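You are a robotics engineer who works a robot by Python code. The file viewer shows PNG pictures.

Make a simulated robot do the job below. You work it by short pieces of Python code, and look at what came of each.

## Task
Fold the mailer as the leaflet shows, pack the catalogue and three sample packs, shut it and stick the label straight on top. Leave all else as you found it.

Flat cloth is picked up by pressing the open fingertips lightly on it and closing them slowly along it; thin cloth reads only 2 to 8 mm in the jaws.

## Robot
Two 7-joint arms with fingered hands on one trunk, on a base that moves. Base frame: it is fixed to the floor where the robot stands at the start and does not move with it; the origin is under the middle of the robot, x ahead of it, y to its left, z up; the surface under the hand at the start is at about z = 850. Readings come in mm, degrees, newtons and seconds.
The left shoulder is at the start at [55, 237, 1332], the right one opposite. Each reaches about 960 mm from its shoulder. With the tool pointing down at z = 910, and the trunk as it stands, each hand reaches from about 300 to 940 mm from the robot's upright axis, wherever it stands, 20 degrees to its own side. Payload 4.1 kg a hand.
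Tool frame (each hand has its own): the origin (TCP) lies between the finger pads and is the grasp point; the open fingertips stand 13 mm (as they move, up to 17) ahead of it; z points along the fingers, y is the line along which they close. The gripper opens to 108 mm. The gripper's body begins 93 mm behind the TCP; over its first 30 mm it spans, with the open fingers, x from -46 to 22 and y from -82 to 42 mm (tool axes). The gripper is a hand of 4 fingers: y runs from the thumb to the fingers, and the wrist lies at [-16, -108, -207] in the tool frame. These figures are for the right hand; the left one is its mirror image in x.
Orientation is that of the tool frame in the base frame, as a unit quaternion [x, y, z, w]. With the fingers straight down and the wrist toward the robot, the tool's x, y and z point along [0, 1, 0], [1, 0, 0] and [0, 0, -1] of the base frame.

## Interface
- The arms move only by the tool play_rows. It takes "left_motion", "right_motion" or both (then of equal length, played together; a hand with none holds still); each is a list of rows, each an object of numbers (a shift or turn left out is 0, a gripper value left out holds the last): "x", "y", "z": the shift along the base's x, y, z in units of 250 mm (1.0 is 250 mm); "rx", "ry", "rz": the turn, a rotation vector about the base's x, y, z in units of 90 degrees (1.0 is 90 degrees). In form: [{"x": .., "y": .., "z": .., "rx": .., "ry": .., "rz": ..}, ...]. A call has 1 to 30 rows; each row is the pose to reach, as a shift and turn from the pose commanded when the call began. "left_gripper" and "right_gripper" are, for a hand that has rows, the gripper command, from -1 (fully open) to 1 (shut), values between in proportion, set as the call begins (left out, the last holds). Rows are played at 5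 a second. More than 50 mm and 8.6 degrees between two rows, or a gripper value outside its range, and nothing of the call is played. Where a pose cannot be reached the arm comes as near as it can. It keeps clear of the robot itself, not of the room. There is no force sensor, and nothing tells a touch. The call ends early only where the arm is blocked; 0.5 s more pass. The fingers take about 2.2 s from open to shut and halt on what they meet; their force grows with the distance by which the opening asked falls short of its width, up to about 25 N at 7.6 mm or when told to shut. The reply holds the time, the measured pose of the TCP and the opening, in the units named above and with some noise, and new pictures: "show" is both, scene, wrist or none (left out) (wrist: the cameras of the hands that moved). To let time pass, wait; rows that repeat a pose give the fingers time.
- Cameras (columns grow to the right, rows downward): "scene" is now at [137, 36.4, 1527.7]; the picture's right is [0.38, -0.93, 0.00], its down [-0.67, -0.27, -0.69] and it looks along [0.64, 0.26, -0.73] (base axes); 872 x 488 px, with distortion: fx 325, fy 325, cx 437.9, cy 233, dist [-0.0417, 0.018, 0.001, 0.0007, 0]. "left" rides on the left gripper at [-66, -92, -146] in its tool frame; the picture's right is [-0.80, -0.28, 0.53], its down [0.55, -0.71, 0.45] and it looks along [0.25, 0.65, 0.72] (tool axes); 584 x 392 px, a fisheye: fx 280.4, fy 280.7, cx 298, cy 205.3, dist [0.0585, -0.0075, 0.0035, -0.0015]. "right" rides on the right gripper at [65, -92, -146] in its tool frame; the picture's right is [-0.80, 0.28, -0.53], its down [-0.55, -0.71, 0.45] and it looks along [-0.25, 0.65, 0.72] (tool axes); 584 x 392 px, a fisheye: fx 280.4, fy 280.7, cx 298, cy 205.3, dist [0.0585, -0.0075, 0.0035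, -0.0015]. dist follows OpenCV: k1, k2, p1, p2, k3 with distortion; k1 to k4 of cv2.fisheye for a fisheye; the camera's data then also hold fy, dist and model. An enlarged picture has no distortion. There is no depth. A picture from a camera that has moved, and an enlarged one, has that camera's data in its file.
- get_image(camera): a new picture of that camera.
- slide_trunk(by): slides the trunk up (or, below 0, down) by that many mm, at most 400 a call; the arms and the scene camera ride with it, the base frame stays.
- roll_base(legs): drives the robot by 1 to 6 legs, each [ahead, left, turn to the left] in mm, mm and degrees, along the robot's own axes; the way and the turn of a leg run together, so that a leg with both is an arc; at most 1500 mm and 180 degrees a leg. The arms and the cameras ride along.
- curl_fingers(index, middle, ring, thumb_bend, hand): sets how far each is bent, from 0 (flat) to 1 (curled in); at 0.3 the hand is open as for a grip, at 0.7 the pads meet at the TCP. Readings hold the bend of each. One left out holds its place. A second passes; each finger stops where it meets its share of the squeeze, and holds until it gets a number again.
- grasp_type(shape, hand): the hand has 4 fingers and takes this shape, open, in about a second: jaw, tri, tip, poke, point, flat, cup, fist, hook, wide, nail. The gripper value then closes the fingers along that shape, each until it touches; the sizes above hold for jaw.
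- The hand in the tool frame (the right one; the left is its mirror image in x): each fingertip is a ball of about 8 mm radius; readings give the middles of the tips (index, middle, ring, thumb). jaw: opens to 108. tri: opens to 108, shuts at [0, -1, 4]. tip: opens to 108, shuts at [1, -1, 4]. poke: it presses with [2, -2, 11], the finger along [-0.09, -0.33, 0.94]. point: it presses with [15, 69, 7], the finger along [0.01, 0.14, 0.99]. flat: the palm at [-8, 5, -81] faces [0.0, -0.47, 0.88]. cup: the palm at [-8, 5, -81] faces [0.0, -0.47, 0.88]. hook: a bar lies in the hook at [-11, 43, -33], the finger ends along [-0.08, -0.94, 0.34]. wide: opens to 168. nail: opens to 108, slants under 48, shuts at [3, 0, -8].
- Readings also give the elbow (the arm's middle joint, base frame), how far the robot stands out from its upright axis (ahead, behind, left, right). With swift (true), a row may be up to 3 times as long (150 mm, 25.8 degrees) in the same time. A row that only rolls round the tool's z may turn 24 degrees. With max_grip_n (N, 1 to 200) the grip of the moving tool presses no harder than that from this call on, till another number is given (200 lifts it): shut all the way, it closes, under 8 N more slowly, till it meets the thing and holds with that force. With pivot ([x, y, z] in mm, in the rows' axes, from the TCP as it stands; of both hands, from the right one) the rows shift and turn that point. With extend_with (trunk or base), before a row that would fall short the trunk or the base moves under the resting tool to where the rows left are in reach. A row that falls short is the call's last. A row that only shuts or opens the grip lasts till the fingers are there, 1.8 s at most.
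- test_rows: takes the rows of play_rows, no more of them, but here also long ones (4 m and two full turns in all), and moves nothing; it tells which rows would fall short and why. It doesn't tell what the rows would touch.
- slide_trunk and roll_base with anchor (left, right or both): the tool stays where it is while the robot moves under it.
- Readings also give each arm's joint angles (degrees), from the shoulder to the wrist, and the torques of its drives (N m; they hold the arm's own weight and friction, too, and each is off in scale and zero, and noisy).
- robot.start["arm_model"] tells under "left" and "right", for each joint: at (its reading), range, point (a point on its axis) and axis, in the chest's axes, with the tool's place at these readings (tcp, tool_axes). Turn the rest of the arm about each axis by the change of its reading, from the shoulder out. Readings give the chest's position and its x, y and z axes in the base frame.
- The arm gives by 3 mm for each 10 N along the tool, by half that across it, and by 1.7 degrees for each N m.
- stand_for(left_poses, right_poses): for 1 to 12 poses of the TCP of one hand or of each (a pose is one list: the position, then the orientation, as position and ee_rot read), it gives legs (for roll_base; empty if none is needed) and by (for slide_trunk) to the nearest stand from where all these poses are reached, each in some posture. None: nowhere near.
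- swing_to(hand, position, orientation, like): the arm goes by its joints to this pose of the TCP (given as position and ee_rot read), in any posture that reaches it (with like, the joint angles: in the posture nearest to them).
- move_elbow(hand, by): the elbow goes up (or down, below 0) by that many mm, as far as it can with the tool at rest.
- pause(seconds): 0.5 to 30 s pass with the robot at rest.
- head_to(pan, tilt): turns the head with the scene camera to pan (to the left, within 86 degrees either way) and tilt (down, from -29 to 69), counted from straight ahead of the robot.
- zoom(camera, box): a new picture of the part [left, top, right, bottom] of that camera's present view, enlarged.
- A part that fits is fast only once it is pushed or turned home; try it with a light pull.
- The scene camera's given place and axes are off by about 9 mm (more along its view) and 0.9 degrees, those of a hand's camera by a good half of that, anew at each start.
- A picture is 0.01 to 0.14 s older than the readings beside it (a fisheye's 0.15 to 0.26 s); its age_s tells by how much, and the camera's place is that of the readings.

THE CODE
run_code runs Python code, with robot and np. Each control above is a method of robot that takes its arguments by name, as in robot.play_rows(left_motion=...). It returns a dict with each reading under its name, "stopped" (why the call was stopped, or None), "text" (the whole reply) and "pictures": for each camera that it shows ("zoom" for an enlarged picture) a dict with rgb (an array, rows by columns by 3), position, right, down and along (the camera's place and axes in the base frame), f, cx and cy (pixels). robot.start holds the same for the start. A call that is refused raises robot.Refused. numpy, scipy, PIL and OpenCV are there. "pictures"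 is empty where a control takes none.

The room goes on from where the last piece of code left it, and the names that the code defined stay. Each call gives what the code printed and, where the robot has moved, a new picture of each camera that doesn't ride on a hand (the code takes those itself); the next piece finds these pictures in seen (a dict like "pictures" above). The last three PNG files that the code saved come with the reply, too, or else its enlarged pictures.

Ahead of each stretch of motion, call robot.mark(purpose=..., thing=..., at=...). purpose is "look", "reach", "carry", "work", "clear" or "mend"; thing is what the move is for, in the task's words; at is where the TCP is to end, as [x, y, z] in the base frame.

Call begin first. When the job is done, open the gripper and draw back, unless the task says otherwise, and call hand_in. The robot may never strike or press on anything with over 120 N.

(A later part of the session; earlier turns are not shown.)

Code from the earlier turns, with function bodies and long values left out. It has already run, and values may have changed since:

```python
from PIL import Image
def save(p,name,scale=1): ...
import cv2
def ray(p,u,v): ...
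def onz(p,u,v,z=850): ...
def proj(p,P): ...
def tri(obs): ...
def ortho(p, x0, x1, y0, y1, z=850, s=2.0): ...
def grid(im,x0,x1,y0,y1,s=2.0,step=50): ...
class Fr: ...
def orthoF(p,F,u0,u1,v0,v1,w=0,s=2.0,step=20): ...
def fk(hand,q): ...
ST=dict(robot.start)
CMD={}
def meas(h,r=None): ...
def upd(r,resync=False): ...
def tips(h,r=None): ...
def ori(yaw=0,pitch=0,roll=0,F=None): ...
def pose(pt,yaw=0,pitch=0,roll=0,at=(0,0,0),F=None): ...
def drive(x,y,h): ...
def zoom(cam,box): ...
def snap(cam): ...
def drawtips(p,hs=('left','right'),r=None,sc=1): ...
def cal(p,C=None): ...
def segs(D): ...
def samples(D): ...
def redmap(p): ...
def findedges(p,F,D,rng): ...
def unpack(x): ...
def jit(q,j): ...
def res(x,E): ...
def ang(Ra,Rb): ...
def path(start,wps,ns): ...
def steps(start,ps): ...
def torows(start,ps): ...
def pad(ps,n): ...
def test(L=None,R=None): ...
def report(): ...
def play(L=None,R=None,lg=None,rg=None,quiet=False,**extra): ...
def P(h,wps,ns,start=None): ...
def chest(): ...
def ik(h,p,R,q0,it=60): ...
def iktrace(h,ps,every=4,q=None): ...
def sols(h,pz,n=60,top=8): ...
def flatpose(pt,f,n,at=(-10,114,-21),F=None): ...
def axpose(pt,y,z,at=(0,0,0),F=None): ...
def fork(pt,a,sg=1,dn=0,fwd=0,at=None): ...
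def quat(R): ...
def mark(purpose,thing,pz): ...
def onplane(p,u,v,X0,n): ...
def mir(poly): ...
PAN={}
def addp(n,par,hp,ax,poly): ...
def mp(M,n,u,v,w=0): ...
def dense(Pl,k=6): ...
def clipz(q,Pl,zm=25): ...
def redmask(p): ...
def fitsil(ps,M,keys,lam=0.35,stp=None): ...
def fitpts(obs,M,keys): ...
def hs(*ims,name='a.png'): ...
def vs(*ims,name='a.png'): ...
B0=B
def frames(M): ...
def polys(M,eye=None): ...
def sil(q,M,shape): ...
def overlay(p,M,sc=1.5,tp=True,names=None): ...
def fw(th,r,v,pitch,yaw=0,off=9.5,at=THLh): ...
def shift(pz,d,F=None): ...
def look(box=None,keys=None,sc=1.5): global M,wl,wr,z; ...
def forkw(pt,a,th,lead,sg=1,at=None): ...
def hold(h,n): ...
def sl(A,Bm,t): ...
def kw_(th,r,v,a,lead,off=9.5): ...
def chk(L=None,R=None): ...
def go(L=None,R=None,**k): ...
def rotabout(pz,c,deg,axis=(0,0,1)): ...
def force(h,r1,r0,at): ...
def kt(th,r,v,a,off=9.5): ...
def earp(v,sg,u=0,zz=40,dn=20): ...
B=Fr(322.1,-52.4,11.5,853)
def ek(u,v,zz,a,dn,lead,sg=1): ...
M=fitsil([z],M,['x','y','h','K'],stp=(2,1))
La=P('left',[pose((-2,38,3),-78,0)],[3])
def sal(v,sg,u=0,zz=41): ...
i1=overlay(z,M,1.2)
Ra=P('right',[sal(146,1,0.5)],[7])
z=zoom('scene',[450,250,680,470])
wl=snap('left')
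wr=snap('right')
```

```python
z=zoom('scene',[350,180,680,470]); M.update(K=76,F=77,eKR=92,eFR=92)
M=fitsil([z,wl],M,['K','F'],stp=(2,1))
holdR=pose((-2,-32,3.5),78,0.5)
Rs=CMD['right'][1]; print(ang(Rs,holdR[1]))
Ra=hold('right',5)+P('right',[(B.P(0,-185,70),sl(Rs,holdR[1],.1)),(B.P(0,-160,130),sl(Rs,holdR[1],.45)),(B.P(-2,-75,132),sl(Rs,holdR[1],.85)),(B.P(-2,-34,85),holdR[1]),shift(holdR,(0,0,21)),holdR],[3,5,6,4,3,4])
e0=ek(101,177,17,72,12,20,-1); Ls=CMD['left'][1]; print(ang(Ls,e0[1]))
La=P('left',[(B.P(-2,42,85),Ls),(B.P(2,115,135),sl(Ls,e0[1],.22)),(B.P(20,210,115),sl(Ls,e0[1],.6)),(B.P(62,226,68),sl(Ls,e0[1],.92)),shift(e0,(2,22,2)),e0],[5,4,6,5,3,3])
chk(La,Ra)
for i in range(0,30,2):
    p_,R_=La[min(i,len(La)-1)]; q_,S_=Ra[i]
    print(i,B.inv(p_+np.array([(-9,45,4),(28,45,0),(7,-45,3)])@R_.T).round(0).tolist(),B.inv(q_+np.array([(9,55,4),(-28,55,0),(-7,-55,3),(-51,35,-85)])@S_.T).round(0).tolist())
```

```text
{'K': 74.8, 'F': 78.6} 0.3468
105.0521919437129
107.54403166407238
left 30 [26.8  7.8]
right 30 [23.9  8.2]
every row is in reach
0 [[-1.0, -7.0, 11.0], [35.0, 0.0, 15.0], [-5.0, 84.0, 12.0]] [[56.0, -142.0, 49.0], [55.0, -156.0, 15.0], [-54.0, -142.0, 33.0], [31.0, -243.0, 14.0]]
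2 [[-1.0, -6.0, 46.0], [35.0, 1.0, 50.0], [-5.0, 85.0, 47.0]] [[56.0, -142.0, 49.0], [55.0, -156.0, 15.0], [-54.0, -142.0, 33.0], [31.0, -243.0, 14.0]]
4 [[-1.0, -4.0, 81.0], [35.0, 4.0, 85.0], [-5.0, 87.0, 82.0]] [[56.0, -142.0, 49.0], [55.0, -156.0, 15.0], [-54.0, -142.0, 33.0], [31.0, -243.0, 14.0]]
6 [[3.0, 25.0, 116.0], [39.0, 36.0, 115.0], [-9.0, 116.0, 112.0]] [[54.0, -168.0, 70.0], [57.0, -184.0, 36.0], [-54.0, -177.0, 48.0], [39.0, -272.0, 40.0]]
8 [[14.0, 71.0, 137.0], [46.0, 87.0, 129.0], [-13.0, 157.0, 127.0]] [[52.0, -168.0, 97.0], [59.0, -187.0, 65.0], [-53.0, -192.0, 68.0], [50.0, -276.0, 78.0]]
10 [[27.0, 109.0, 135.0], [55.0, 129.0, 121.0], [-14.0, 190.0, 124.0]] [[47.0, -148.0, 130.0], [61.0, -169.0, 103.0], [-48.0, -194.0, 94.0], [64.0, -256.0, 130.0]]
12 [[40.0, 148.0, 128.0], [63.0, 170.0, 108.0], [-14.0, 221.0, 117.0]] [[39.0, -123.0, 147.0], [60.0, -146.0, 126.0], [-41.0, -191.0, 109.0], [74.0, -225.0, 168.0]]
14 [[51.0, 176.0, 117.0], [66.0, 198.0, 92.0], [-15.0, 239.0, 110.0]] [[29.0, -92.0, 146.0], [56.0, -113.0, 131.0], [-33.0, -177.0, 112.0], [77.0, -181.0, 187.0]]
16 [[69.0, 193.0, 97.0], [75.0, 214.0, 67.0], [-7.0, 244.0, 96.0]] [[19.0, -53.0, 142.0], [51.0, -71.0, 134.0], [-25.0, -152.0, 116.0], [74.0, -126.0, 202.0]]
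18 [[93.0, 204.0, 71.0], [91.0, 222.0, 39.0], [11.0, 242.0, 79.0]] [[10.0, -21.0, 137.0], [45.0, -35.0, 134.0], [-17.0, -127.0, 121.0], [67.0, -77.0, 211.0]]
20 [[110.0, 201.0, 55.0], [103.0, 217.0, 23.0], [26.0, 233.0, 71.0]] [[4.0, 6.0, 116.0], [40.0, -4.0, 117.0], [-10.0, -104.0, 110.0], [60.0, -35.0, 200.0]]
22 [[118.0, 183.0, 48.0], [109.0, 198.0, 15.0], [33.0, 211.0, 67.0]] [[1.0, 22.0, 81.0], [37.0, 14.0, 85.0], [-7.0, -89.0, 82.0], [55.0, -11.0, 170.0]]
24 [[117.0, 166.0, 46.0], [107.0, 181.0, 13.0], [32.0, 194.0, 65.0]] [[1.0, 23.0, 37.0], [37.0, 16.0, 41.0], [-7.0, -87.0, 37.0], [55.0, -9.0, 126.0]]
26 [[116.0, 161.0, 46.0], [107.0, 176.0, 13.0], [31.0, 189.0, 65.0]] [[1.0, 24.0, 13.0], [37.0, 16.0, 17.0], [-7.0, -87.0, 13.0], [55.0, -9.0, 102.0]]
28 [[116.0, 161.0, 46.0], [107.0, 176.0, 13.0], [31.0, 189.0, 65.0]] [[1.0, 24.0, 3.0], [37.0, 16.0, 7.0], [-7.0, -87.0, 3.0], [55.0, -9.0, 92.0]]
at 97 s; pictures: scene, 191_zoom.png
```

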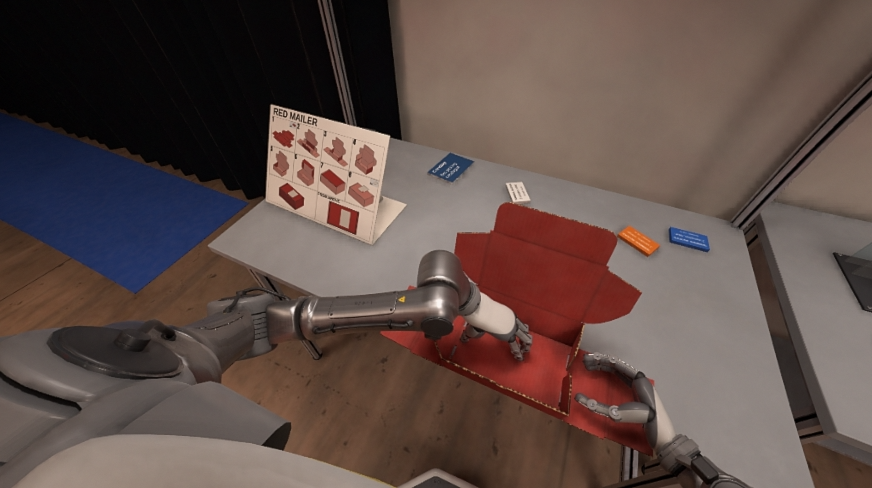

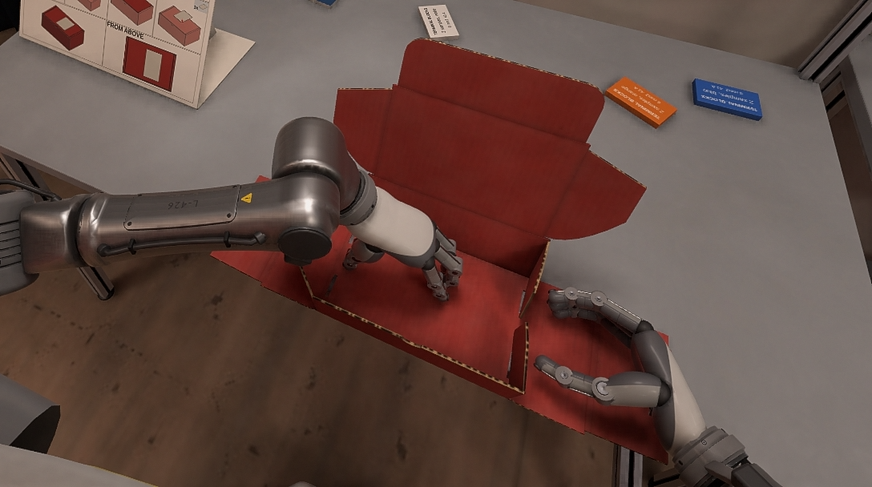

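```python
mark('reach','mailer ears',La[-1])
r=play(La,Ra,lg=0.286,rg=-0.286)
z=zoom('scene',[350,180,680,470]); wl=snap('left'); wr=snap('right')
M=fitsil([z],M,['x','y','h','K'],stp=(2,1))
print(B.inv([M['x'],M['y'],853]))
Image.fromarray(overlay(z,M)).save('a.png'); hs(overlay(wl,M),overlay(wr,M),name='b.png')
```

```text
t 103.9
left tcpB [ 72.9 179.4  54.3] errB [-1.7  1.2 -0.6] ang 0.3 w 59.6 q [12.8, 44.0, -24.3, 96.6, 107.2, -53.6, 28.0] elbB [-285.  480.  200.]
   tipsB [[107.2, 164.1, 48.2], [102.7, 168.8, 30.7], [99.0, 178.7, 15.7], [36.2, 187.7, 64.5]] bend [0.48, 0.48, 0.48, 0.48]
right tcpB [ -2.8 -30.3  10. ] errB [-0.8  1.7  6.5] ang 1.3 w 108.3 q [17.8, 32.3, -51.3, 123.5, 40.2, -66.4, -8.8] elbB [-207. -424.  162.]
   tipsB [[0.9, 32.8, 8.4], [18.8, 26.7, 7.7], [36.9, 24.7, 11.9], [-7.5, -91.9, 6.4]] bend [0.31, 0.31, 0.3, 0.31]
{'x': 322.1, 'y': -51.8, 'h': 11.3, 'K': 74.7} 0.1383
[0.14581834 0.57313142 0.        ]
at 104 s; pictures: scene, a.png, b.png
```

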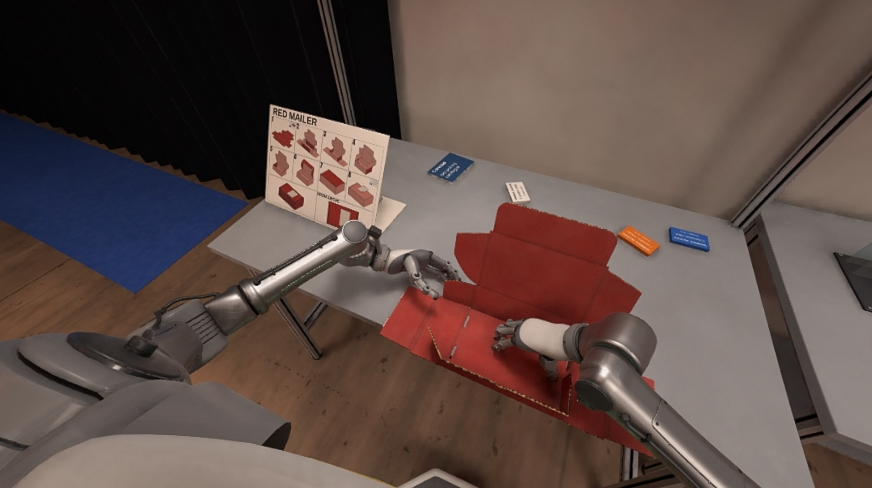

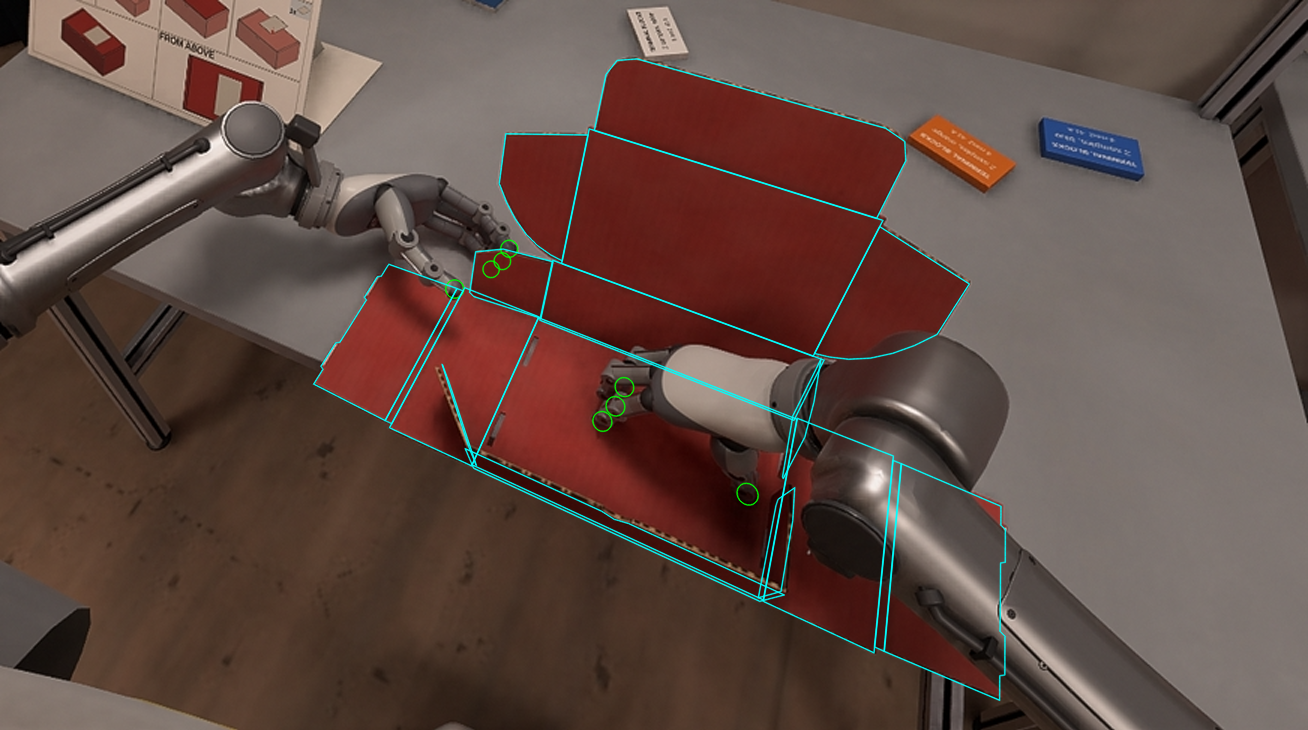

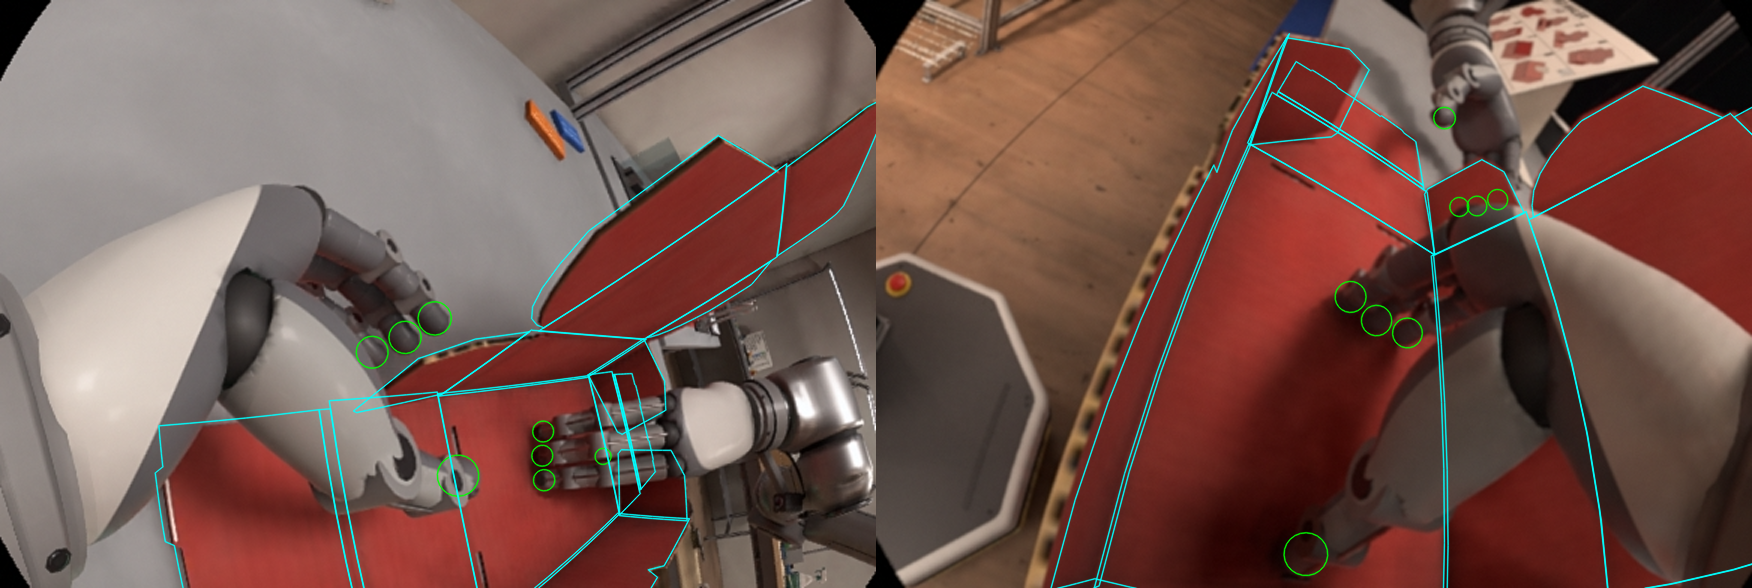

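```python
RWL=(27,46,-0.3)
CMD['left']=meas('left')
La=P('left',[ek(98,178,17,72,12,21,-1),ek(82,178,17,72,12,22,-1),ek(63,176,17,72,12,23,-1),ek(43,167,16,75,12,23,-1),ek(35,154,15,83,13,19,-1),ek(40,137,15,89,15,6,-1)],[2,2,3,3,3,4])
for p_,R_ in La[8:]: print(B.inv(p_+np.array([(27,46,0),(4,-45,3)])@R_.T).round(0).tolist())
Ra=P('right',[shift(CMD['right'],(0,0,-1))],[2])
mark('work','mailer ears',La[-1])
r=go(La,Ra,lg=0.095)
z=zoom('scene',[360,220,600,420]); wl=snap('left'); wr=snap('right')
M.update(eKL=88,eFL=75,K=86,F=82)
Image.fromarray(overlay(z,M)).save('a.png'); hs(overlay(wl,M),overlay(wr,M),name='b.png')
```

```text
[[49.0, 171.0, 16.0], [-27.0, 188.0, 70.0]]
[[43.0, 167.0, 16.0], [-34.0, 185.0, 67.0]]
[[39.0, 163.0, 15.0], [-40.0, 181.0, 64.0]]
[[36.0, 159.0, 15.0], [-46.0, 176.0, 59.0]]
[[35.0, 154.0, 15.0], [-49.0, 170.0, 54.0]]
[[36.0, 149.0, 15.0], [-50.0, 161.0, 50.0]]
[[38.0, 144.0, 15.0], [-51.0, 151.0, 46.0]]
[[39.0, 139.0, 15.0], [-51.0, 142.0, 42.0]]
[[40.0, 137.0, 15.0], [-50.0, 136.0, 40.0]]
left 17 [8.4 4.3]
right 17 [0.5 0. ]
every row is in reach
t 107.8
left tcpB [ -4.2 135.7  43.1] errB [1.1 1.7 0.2] ang 0.4 w 74.7 q [-7.0, 38.6, -20.9, 114.0, 98.0, -35.3, 13.6] elbB [-412.  447.  165.]
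   tipsB [[39.9, 125.5, 48.3], [41.1, 129.1, 32.0], [42.6, 138.9, 15.2], [-50.5, 138.3, 38.7]] bend [0.42, 0.42, 0.42, 0.43]
right tcpB [ -2.5 -30.4   9.9] errB [-0.5  1.6  7.4] ang 1.3 w 109.2 q [17.9, 32.3, -51.3, 123.3, 40.4, -66.3, -8.9] elbB [-207. -424.  162.]
   tipsB [[2.8, 31.0, 8.2], [20.1, 29.0, 7.5], [37.2, 24.5, 11.8], [-7.2, -92.0, 6.3]] bend [0.3, 0.29, 0.3, 0.29]
at 108 s; pictures: scene, a.png, b.png
```

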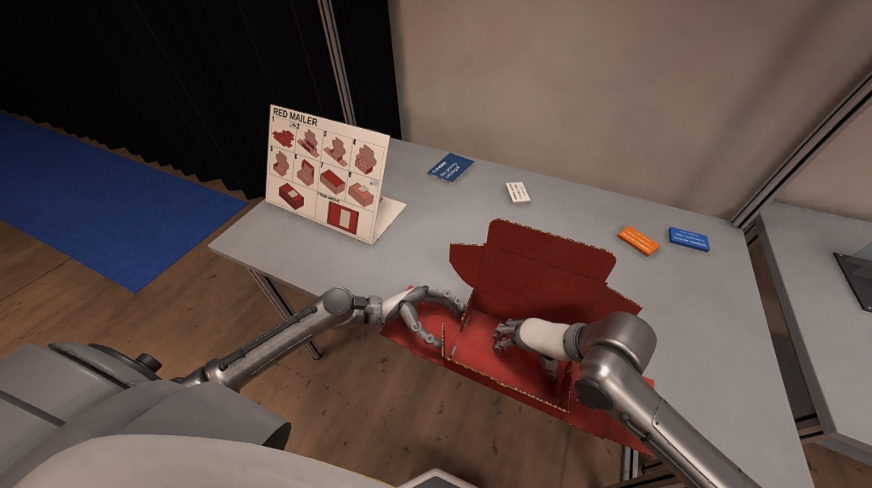

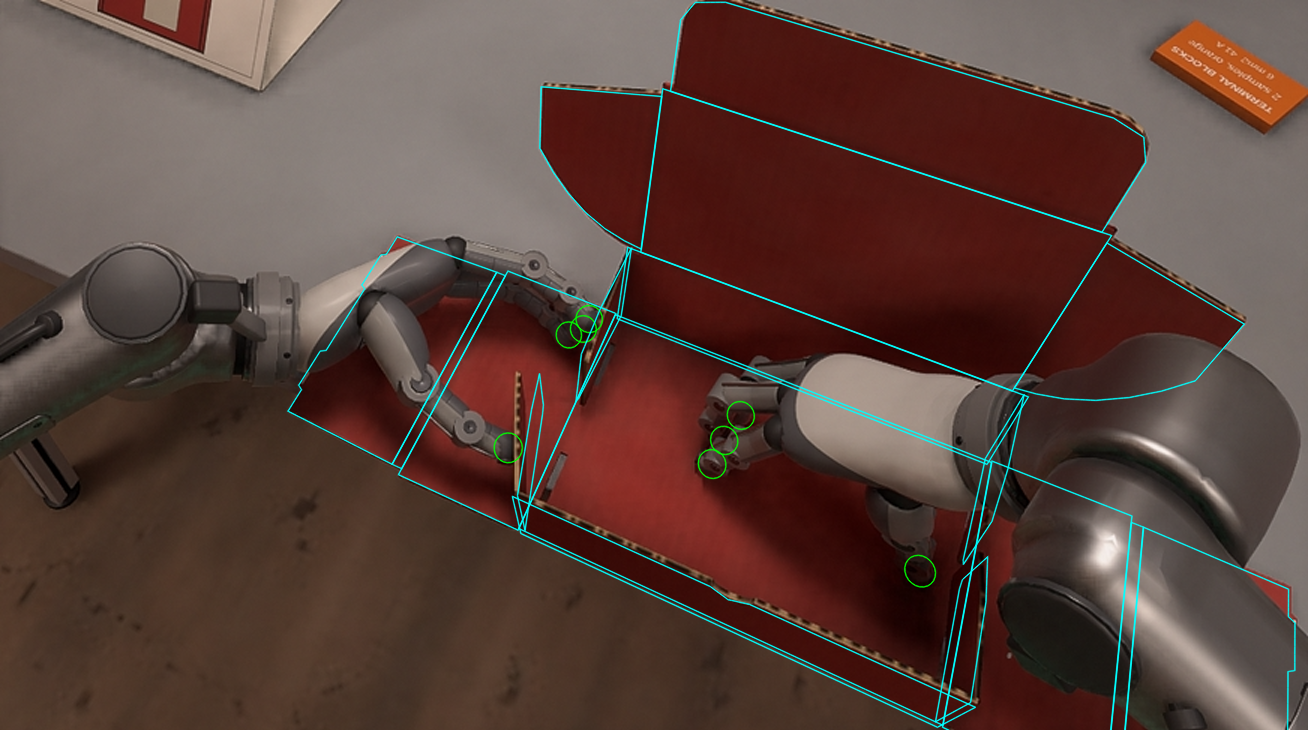

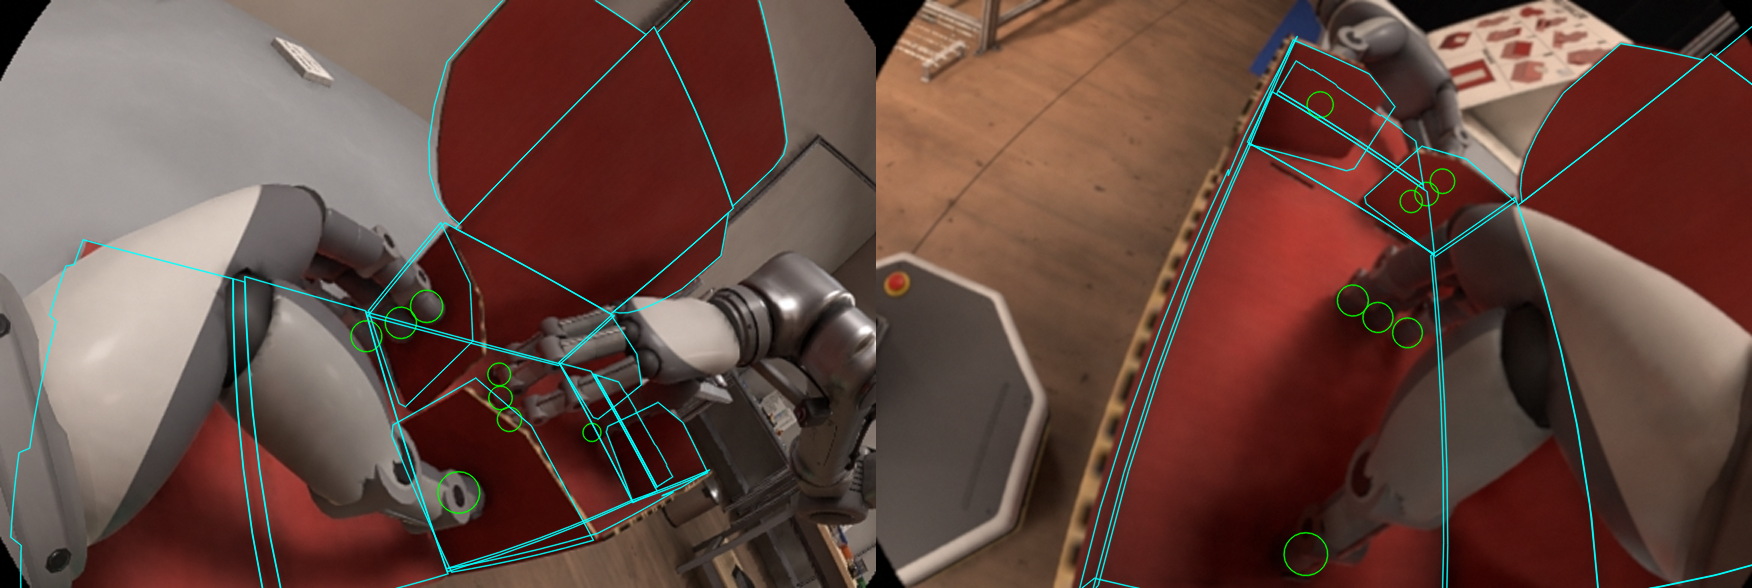

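```python
La=P('left',[sal(128,-1,-1),sal(79,-1,0)],[3,7])
Lb=P('left',[sal(150,-1,0)],[7],La[-1])
mark('work','mailer ears',La[-1])
r=go(La+[La[-1]]+Lb,None,lg=0.286)
z=zoom('scene',[360,220,600,420]); wl=snap('left'); wr=snap('right')
M.update(eKL=92,eFL=92,K=76,F=77)
Image.fromarray(overlay(z,M)).save('a.png'); hs(overlay(wl,M),overlay(wr,M),name='b.png')
```

```text
left 18 [13.   3.9]
every row is in reach
t 111.9
left tcpB [  0.8 149.9  41.4] errB [ 0.8 -0.1  0.4] ang 0.2 w 59.1 q [-10.7, 38.1, -20.2, 115.7, 95.6, -27.1, 12.7] elbB [-436.  446.  166.]
   tipsB [[37.5, 145.8, 48.0], [37.9, 149.6, 32.7], [40.0, 157.8, 15.3], [-36.1, 147.1, 36.2]] bend [0.48, 0.48, 0.48, 0.48]
right tcpB [ -1.8 -30.5   9.6] errB [0.2 1.5 7.1] ang 1.5 w 104.1 q [17.9, 32.3, -51.2, 123.4, 40.4, -66.1, -8.9] elbB [-207. -424.  162.]
   tipsB [[3.4, 31.0, 8.1], [21.3, 28.4, 7.6], [37.8, 24.6, 11.7], [-6.8, -92.1, 6.3]] bend [0.3, 0.3, 0.3, 0.33]
at 112 s; pictures: scene, a.png, b.png
```

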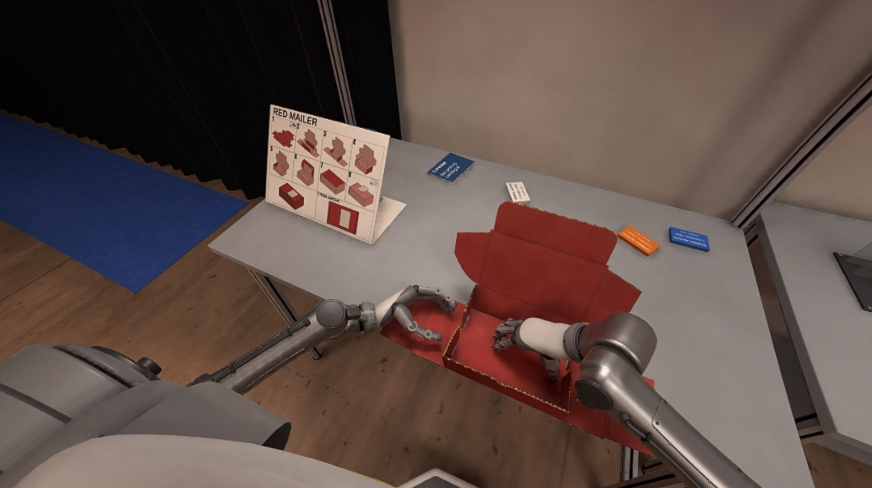

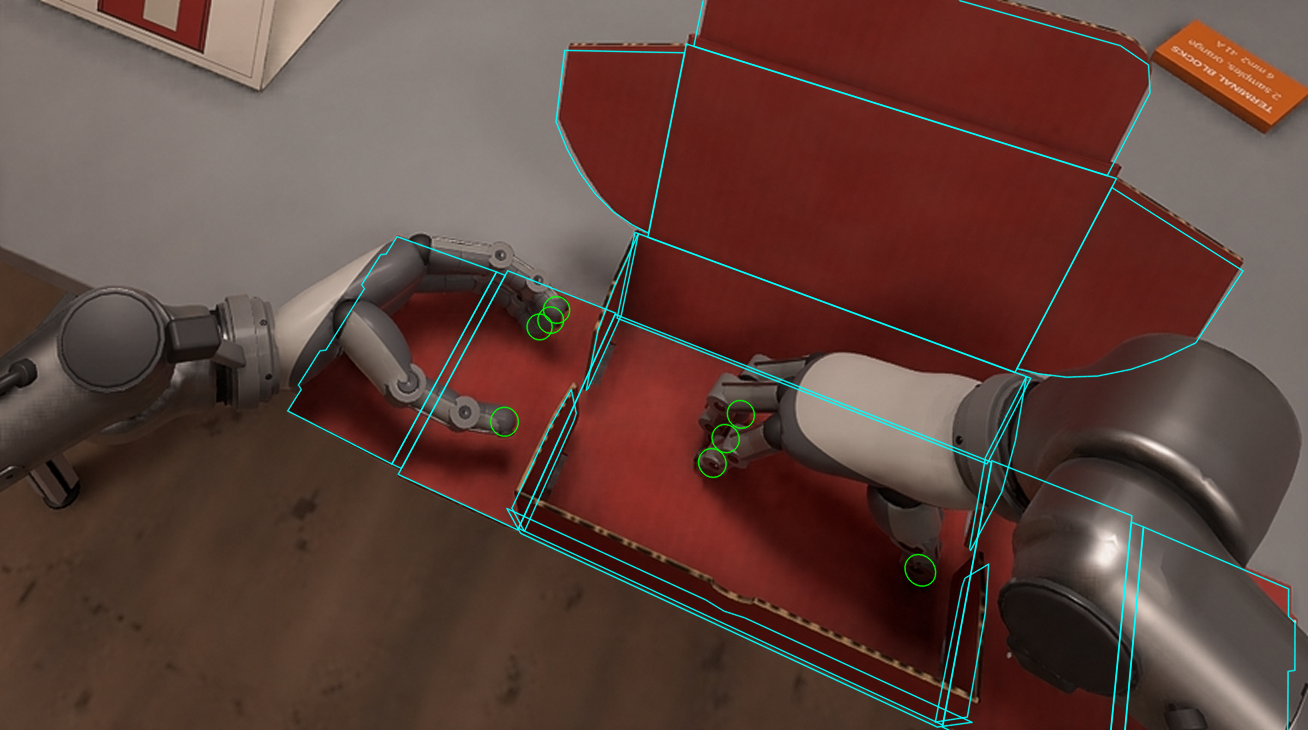

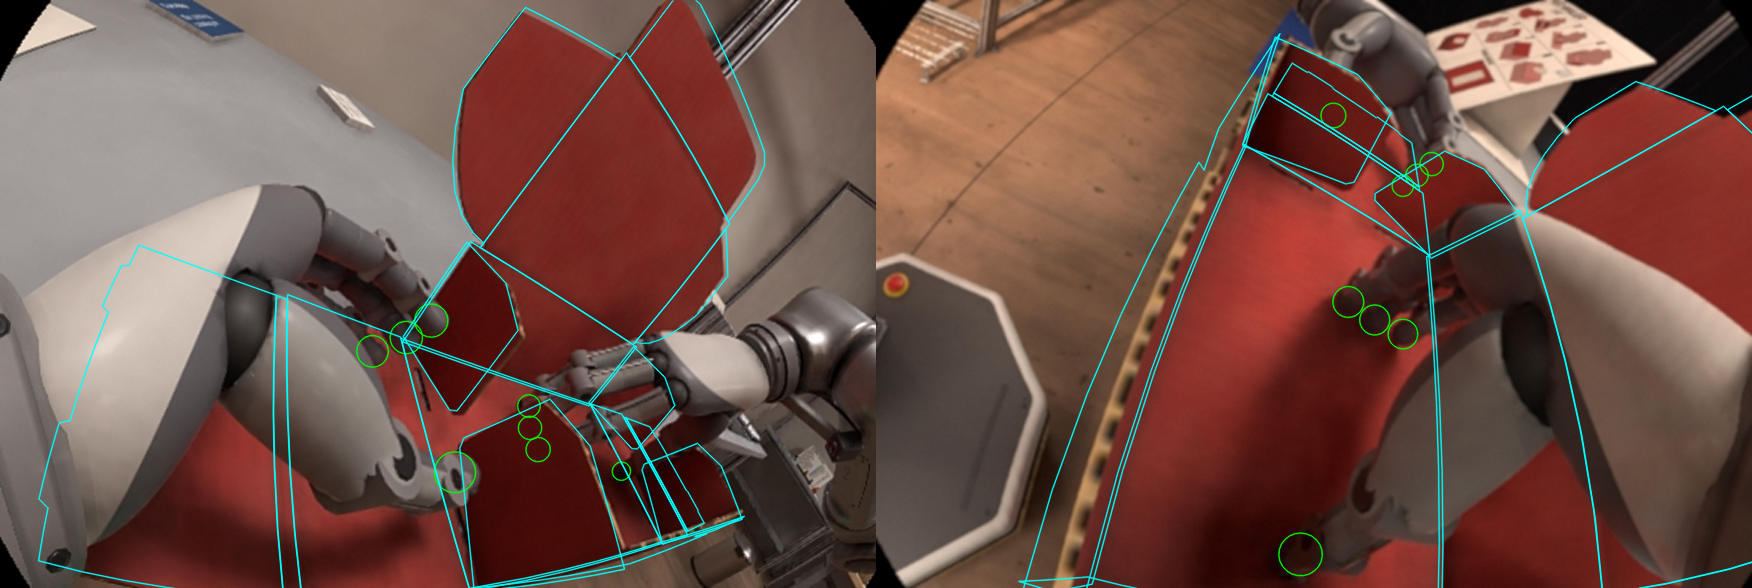

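```python
M.update(F=84,K=75)
def spheres(h,w):
    I=lambda a,b,c: float(np.interp(w,[0,60,108,168],[a,b,c,c+(c-b)*1.0]))
    t=w/2+8; zt=float(np.interp(w,[108,168],[4,-18])); S=[]
    for nm,x,xm,dz in(('idx',9,12,0),('mid',-10,-11,0),('rng',-27,-35,-4)):
        S+=[(nm+'T',x,t,zt+dz,8),(nm+'D',x,I(20,43,59),zt-14+dz,9),(nm+'P',(x+xm)/2,I(36,48,55),-35+dz,10.5),(nm+'p',xm,I(34,41,43),-58,10),(nm+'M',xm,32,-80,12.5),('palm',xm,22,-95,16),('palm',xm,-2,-114,17),('palm',xm*.8,-27,-128,19)]
    S+=[('thT',I(-1,-3,-7),-t,zt-1.5,8),('thI',-4,I(-20,-40,-59),-19,10),('thM',-4,I(-28,-38,-50),-54,13),('thB',-3,I(-26,-32,-40),-78,18),('thB',-3,-32,-100,19)]
    S+=[('ring',-16,-63,-146,40),('ring',-16,-85,-176,42),('wrist',-16,-108,-207,55),('cam',70,-98,-156,25)]
    A=np.array([s[1:] for s in S],float)
    if h=='left': A[:,0]*=-1
    return [s[0] for s in S],A
TB=Fr(*B0.P(-131,0,0)[:2],11.6,850)   # origin on the table's front edge
def polydist(X,poly):
    d=np.hypot(*(X[:,:2]).T)*0+1e9
    for a,b in zip(poly,np.roll(poly,-1,0)):
        t=np.clip((X[:,:2]-a[:2])@(b-a)[:2]/((b-a)[:2]@(b-a)[:2]),0,1); d=np.minimum(d,np.linalg.norm(X[:,:2]-a[:2]-t[:,None]*(b-a)[:2],axis=1))
    ins=np.array([cv2.pointPolygonTest(np.float32(poly[:,:2]),(float(x),float(y)),False)>=0 for x,y in X[:,:2]])
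    d[ins]=0; return np.hypot(d,np.maximum(np.abs(X[:,2]+1.5)-1.5,0))
LEAF=np.array([[388,411,850],[526,428,1119],[470,790,1119],[330,770,850]],float)
def clear(h,ps,w,Ms=None,skip=(),thr=8,other=None,every=1):
    out={}
    for i,(p,R) in enumerate(ps):
        if i%every: continue
        nm,A=spheres(h,w[i] if hasattr(w,'__len__') else w); X=p+A[:,:3]@R.T; rr=A[:,3]
        T_=TB.inv(X); D_={'table':np.hypot(np.maximum(-T_[:,0],0),np.maximum(np.abs(T_[:,2]+40)-40,0))}
        Mi=Ms[i] if isinstance(Ms,list) else (Ms or M); T=frames(Mi)
        for n in PAN:
            if n in skip: continue
            D_[n]=polydist((X-T[n][1])@T[n][0],PAN[n][3])
        e1=LEAF[3]-LEAF[0];e1/=np.linalg.norm(e1);e2=LEAF[1]-LEAF[0];e2-=e1*(e1@e2);e2/=np.linalg.norm(e2);E_=np.array([e1,e2,np.cross(e1,e2)]).T
        D_['leaflet']=polydist((X-LEAF[0])@E_,(LEAF-LEAF[0])@E_)
        if other is not None:
            oh='left' if h=='right' else 'right'; op=other[0][min(i,len(other[0])-1)]; _,A2=spheres(oh,other[1]); X2=op[0]+A2[:,:3]@op[1].T
            D_['hand']=(np.linalg.norm(X[:,None]-X2[None],axis=2)-A2[:,3]).min(1)
        for n,d in D_.items():
            k=np.argmin(d-rr); c=(d-rr)[k]
            if c<thr: out.setdefault(n,[]).append((i,nm[k],int(round(c))))
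    for n,l in out.items(): print('  ',h,n,' '.join(f'{i}:{a}{c:+d}' for i,a,c in l))
print('edge in B',B.inv(TB.P(0,260,0)),B.inv(TB.P(0,-260,0)))
def wp(u,v,zz,yaw,pitch,w,sg=1):   # ring finger ball; sg=+1 left wing / left hand
    return pose((u,sg*v,zz),-sg*yaw,pitch,at=(sg*27.5,w/2+8,0))
def arc(a,r): return 119.5+r*np.cos(np.radians(a)),-1.5+r*np.sin(np.radians(a))
CMD['left']=meas('left'); Ls=CMD['left'][1]; w0=wp(-60,258,-24,60,50,108); print(ang(Ls,w0[1]))
def byring(pt,R,w,sg=1): return (B.P(pt)-R@np.array([sg*27.5,w/2+8,0]),R)
La=P('left',[byring((45,225,40),sl(Ls,w0[1],.1),90),byring((-15,295,66),sl(Ls,w0[1],.5),108),byring((-80,300,15),sl(Ls,w0[1],.92),108),wp(-82,286,-22,60,50,108),w0],[4,6,6,3,4])
clear('left',La,np.minimum(60+10*np.arange(len(La)),108)); chk(La); q_=iktrace('left',La)
Lb=P('left',[wp(-60,*arc(2,139),60,50,108),wp(-50,*arc(16,140),61,50,108),wp(-30,*arc(35,140),65,50,108),wp(-2,*arc(55,139),76,48,108),wp(15,*arc(68,137),86,46,108)],[3,3,3,4,3],La[-1])
clear('left',Lb,108,skip=('iL','sL','oL')); chk(La+Lb); iktrace('left',Lb,q=q_)
```

```text
edge in B [-47.49822991 268.82756962  -3.        ] [ -46.59065916 -251.17163838   -3.        ]
82.41214905423611
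   left iL 20:rngD+7 21:rngD+5 22:rngP+0
   left table 22:rngT+5
left 23 [20.1  6.6]
every row is in reach
3 [-14.  40.  -9. 113. 109. -37.  -4.] 0.0 elb [-457.  458.  181.] wr [-127.  416.   95.]
7 [-20.  37.   5. 110. 119. -53. -33.] 0.0 elb [-496.  444.  181.] wr [-167.  478.   92.]
11 [-23.  33.  13. 106. 123. -67. -62.] 0.0 elb [-522.  420.  174.] wr [-206.  510.   75.]
15 [-22.  28.  15.  96. 121. -79. -91.] 0.0 elb [-516.  395.  157.] wr [-229.  523.   19.]
19 [ -19.   25.   14.   89.  118.  -81. -102.] 0.0 elb [-496.  378.  141.] wr [-222.  506.  -20.]
22 [ -18.   23.   12.   91.  116.  -79. -101.] 0.0 elb [-487.  369.  134.] wr [-204.  484.  -22.]
   left table 0:rngT+5 1:rngT+5 2:rngT+6 10:thT+8 11:thT+7
left 39 [20.1  6.6]
every row is in reach
3 [-20.  25.  12.  98. 117. -77. -95.] 0.0 elb [-502.  376.  142.] wr [-202.  485.   16.]
7 [-19.  27.  12. 106. 117. -74. -87.] 0.0 elb [-491.  393.  147.] wr [-168.  476.   68.]
11 [-11.  31.   7. 109. 116. -77. -79.] 0.0 elb [-437.  420.  150.] wr [-98. 461. 115.]
15 [  1.  34.   1. 104. 116. -83. -75.] 0.0 elb [-358.  436.  157.] wr [-15. 437. 147.]
at 112 s; pictures: scene
```

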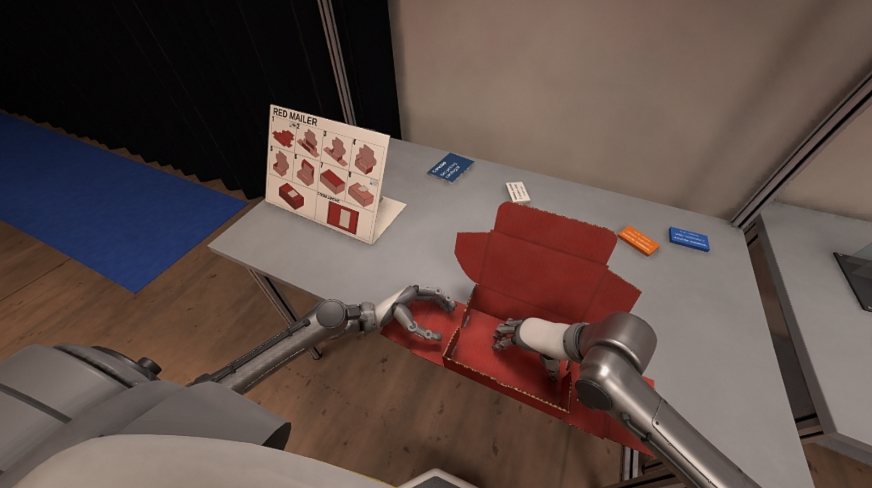

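```python
w0=wp(-61,259,-25,60,50,108)
La=P('left',[byring((45,225,40),sl(Ls,w0[1],.1),90),byring((-15,295,66),sl(Ls,w0[1],.5),108),byring((-80,300,15),sl(Ls,w0[1],.92),108),wp(-82,286,-24,60,50,108),w0],[4,6,6,3,4])
mark('reach','mailer left side wall',La[-1])
r=go(La,None,lg=-0.286)
z=zoom('scene',[320,280,440,380]); a=zoom('left',[220,60,520,330])
save(z,'z.png'); Image.fromarray(overlay(z,M,1.3)).save('a.png'); Image.fromarray(overlay(a,M,1.4)).save('b.png')
```

```text
left 23 [20.1  6.6]
every row is in reach
t 116.8
left tcpB [-102.9  280.1  -73.2] errB [ 1.8  0.4 -0.7] ang 0.1 w 107.9 q [-18.2, 22.8, 12.4, 91.0, 115.5, -79.5, -100.8] elbB [-484.  367.  135.]
   tipsB [[-89.8, 240.9, -32.8], [-73.3, 247.9, -28.0], [-59.4, 259.0, -25.9], [-115.0, 316.2, -121.3]] bend [0.32, 0.3, 0.3, 0.3]
right tcpB [ -1.7 -30.3   9.9] errB [0.3 1.7 7.4] ang 1.2 w 102.9 q [18.1, 32.2, -51.3, 123.3, 40.5, -66.4, -8.9] elbB [-200. -423.  161.]
   tipsB [[3.4, 31.2, 8.1], [21.4, 28.6, 7.5], [37.8, 24.8, 11.6], [-7.5, -90.6, 7.1]] bend [0.3, 0.3, 0.3, 0.35]
at 117 s; pictures: scene, z.png, a.png, b.png
```

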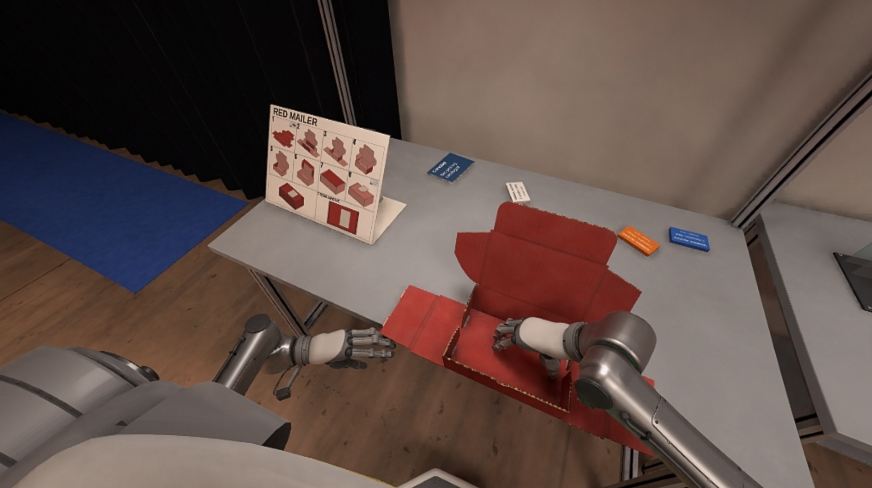

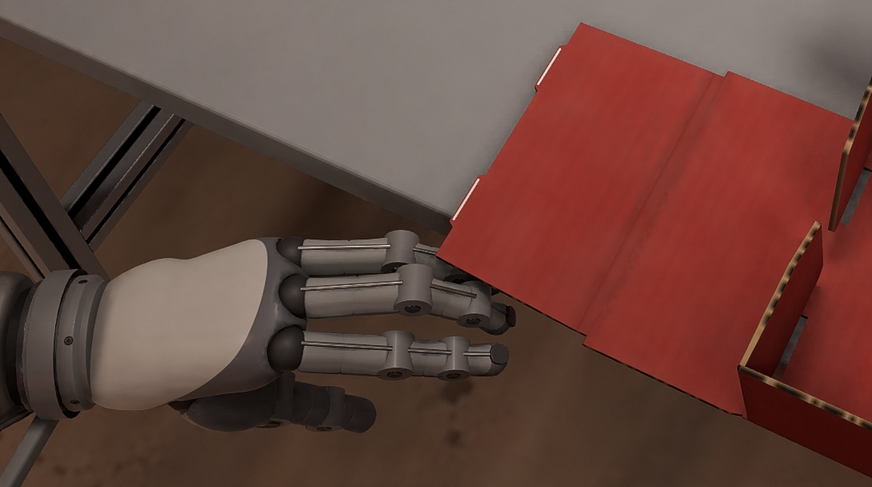

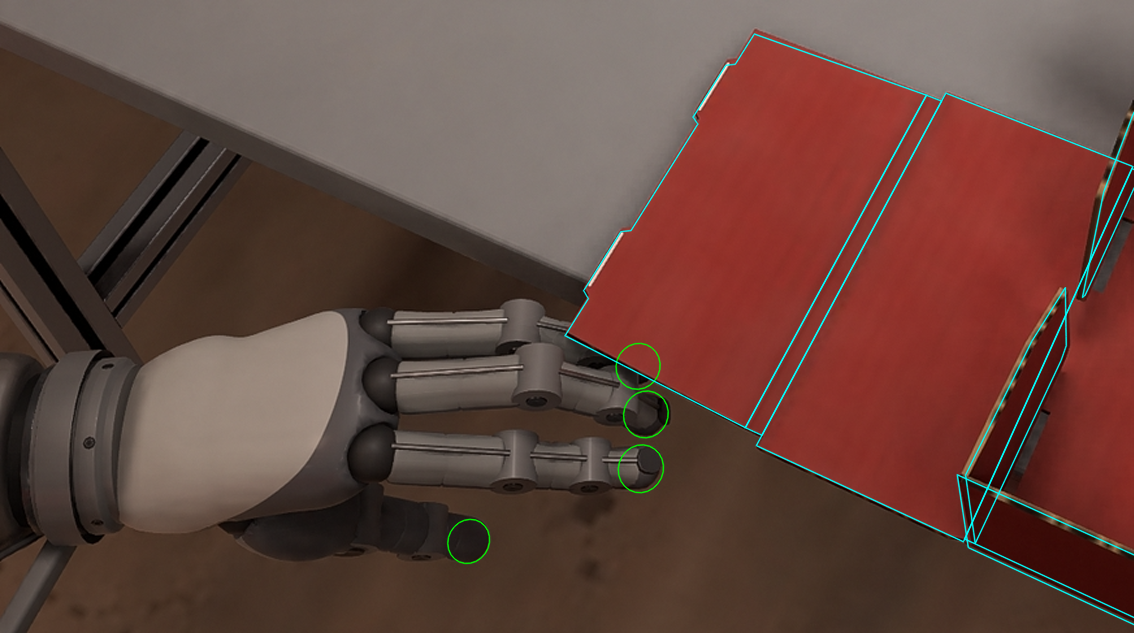

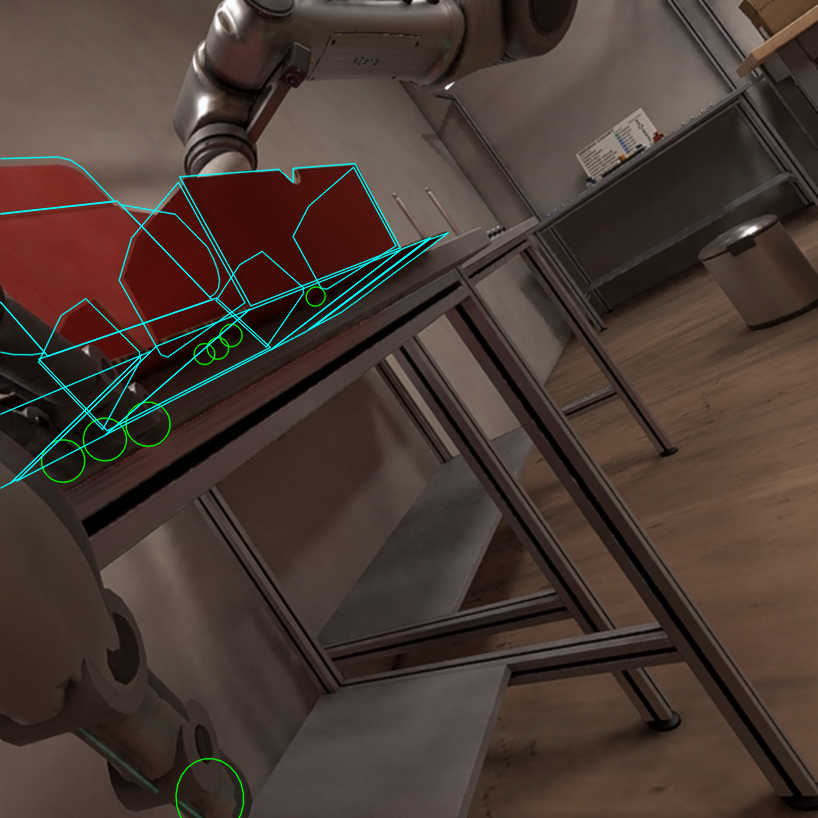

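```python
Lb=P('left',[wp(-61,*arc(2,139),60,50,108),wp(-51,*arc(16,139),61,50,108),wp(-32,*arc(35,139),65,50,108),wp(-4,*arc(55,138),76,48,108),wp(14,*arc(68,136),87,46,108)],[3,3,3,4,3])
mark('work','mailer left side wall',Lb[-1])
r=go(Lb,None)
z=zoom('scene',[340,200,560,400]); wl=snap('left'); wr=snap('right')
M.update(oL=62,sL=10,iL=10)
Image.fromarray(overlay(z,M)).save('a.png'); hs(overlay(wl,M),overlay(wr,M),name='b.png')
```

```text
left 16 [17.6  4.4]
every row is in reach
t 121.2
left tcpB [-13.4 213.   80.7] errB [2.3 1.  0.7] ang 0.4 w 109.0 q [1.1, 33.6, 1.2, 104.5, 116.4, -84.4, -75.4] elbB [-355.  434.  158.]
   tipsB [[-19.4, 169.9, 118.4], [-1.4, 168.0, 122.7], [16.1, 171.6, 125.3], [-8.1, 253.8, 35.1]] bend [0.32, 0.3, 0.3, 0.31]
right tcpB [ -1.6 -30.    9.9] errB [0.4 2.  7.4] ang 1.2 w 102.8 q [18.1, 32.3, -51.3, 123.5, 40.5, -66.5, -8.9] elbB [-200. -423.  161.]
   tipsB [[3.3, 31.5, 8.1], [21.3, 29.0, 7.5], [37.7, 25.2, 11.7], [-7.3, -90.3, 7.1]] bend [0.3, 0.3, 0.3, 0.35]
at 121 s; pictures: scene, a.png, b.png
```

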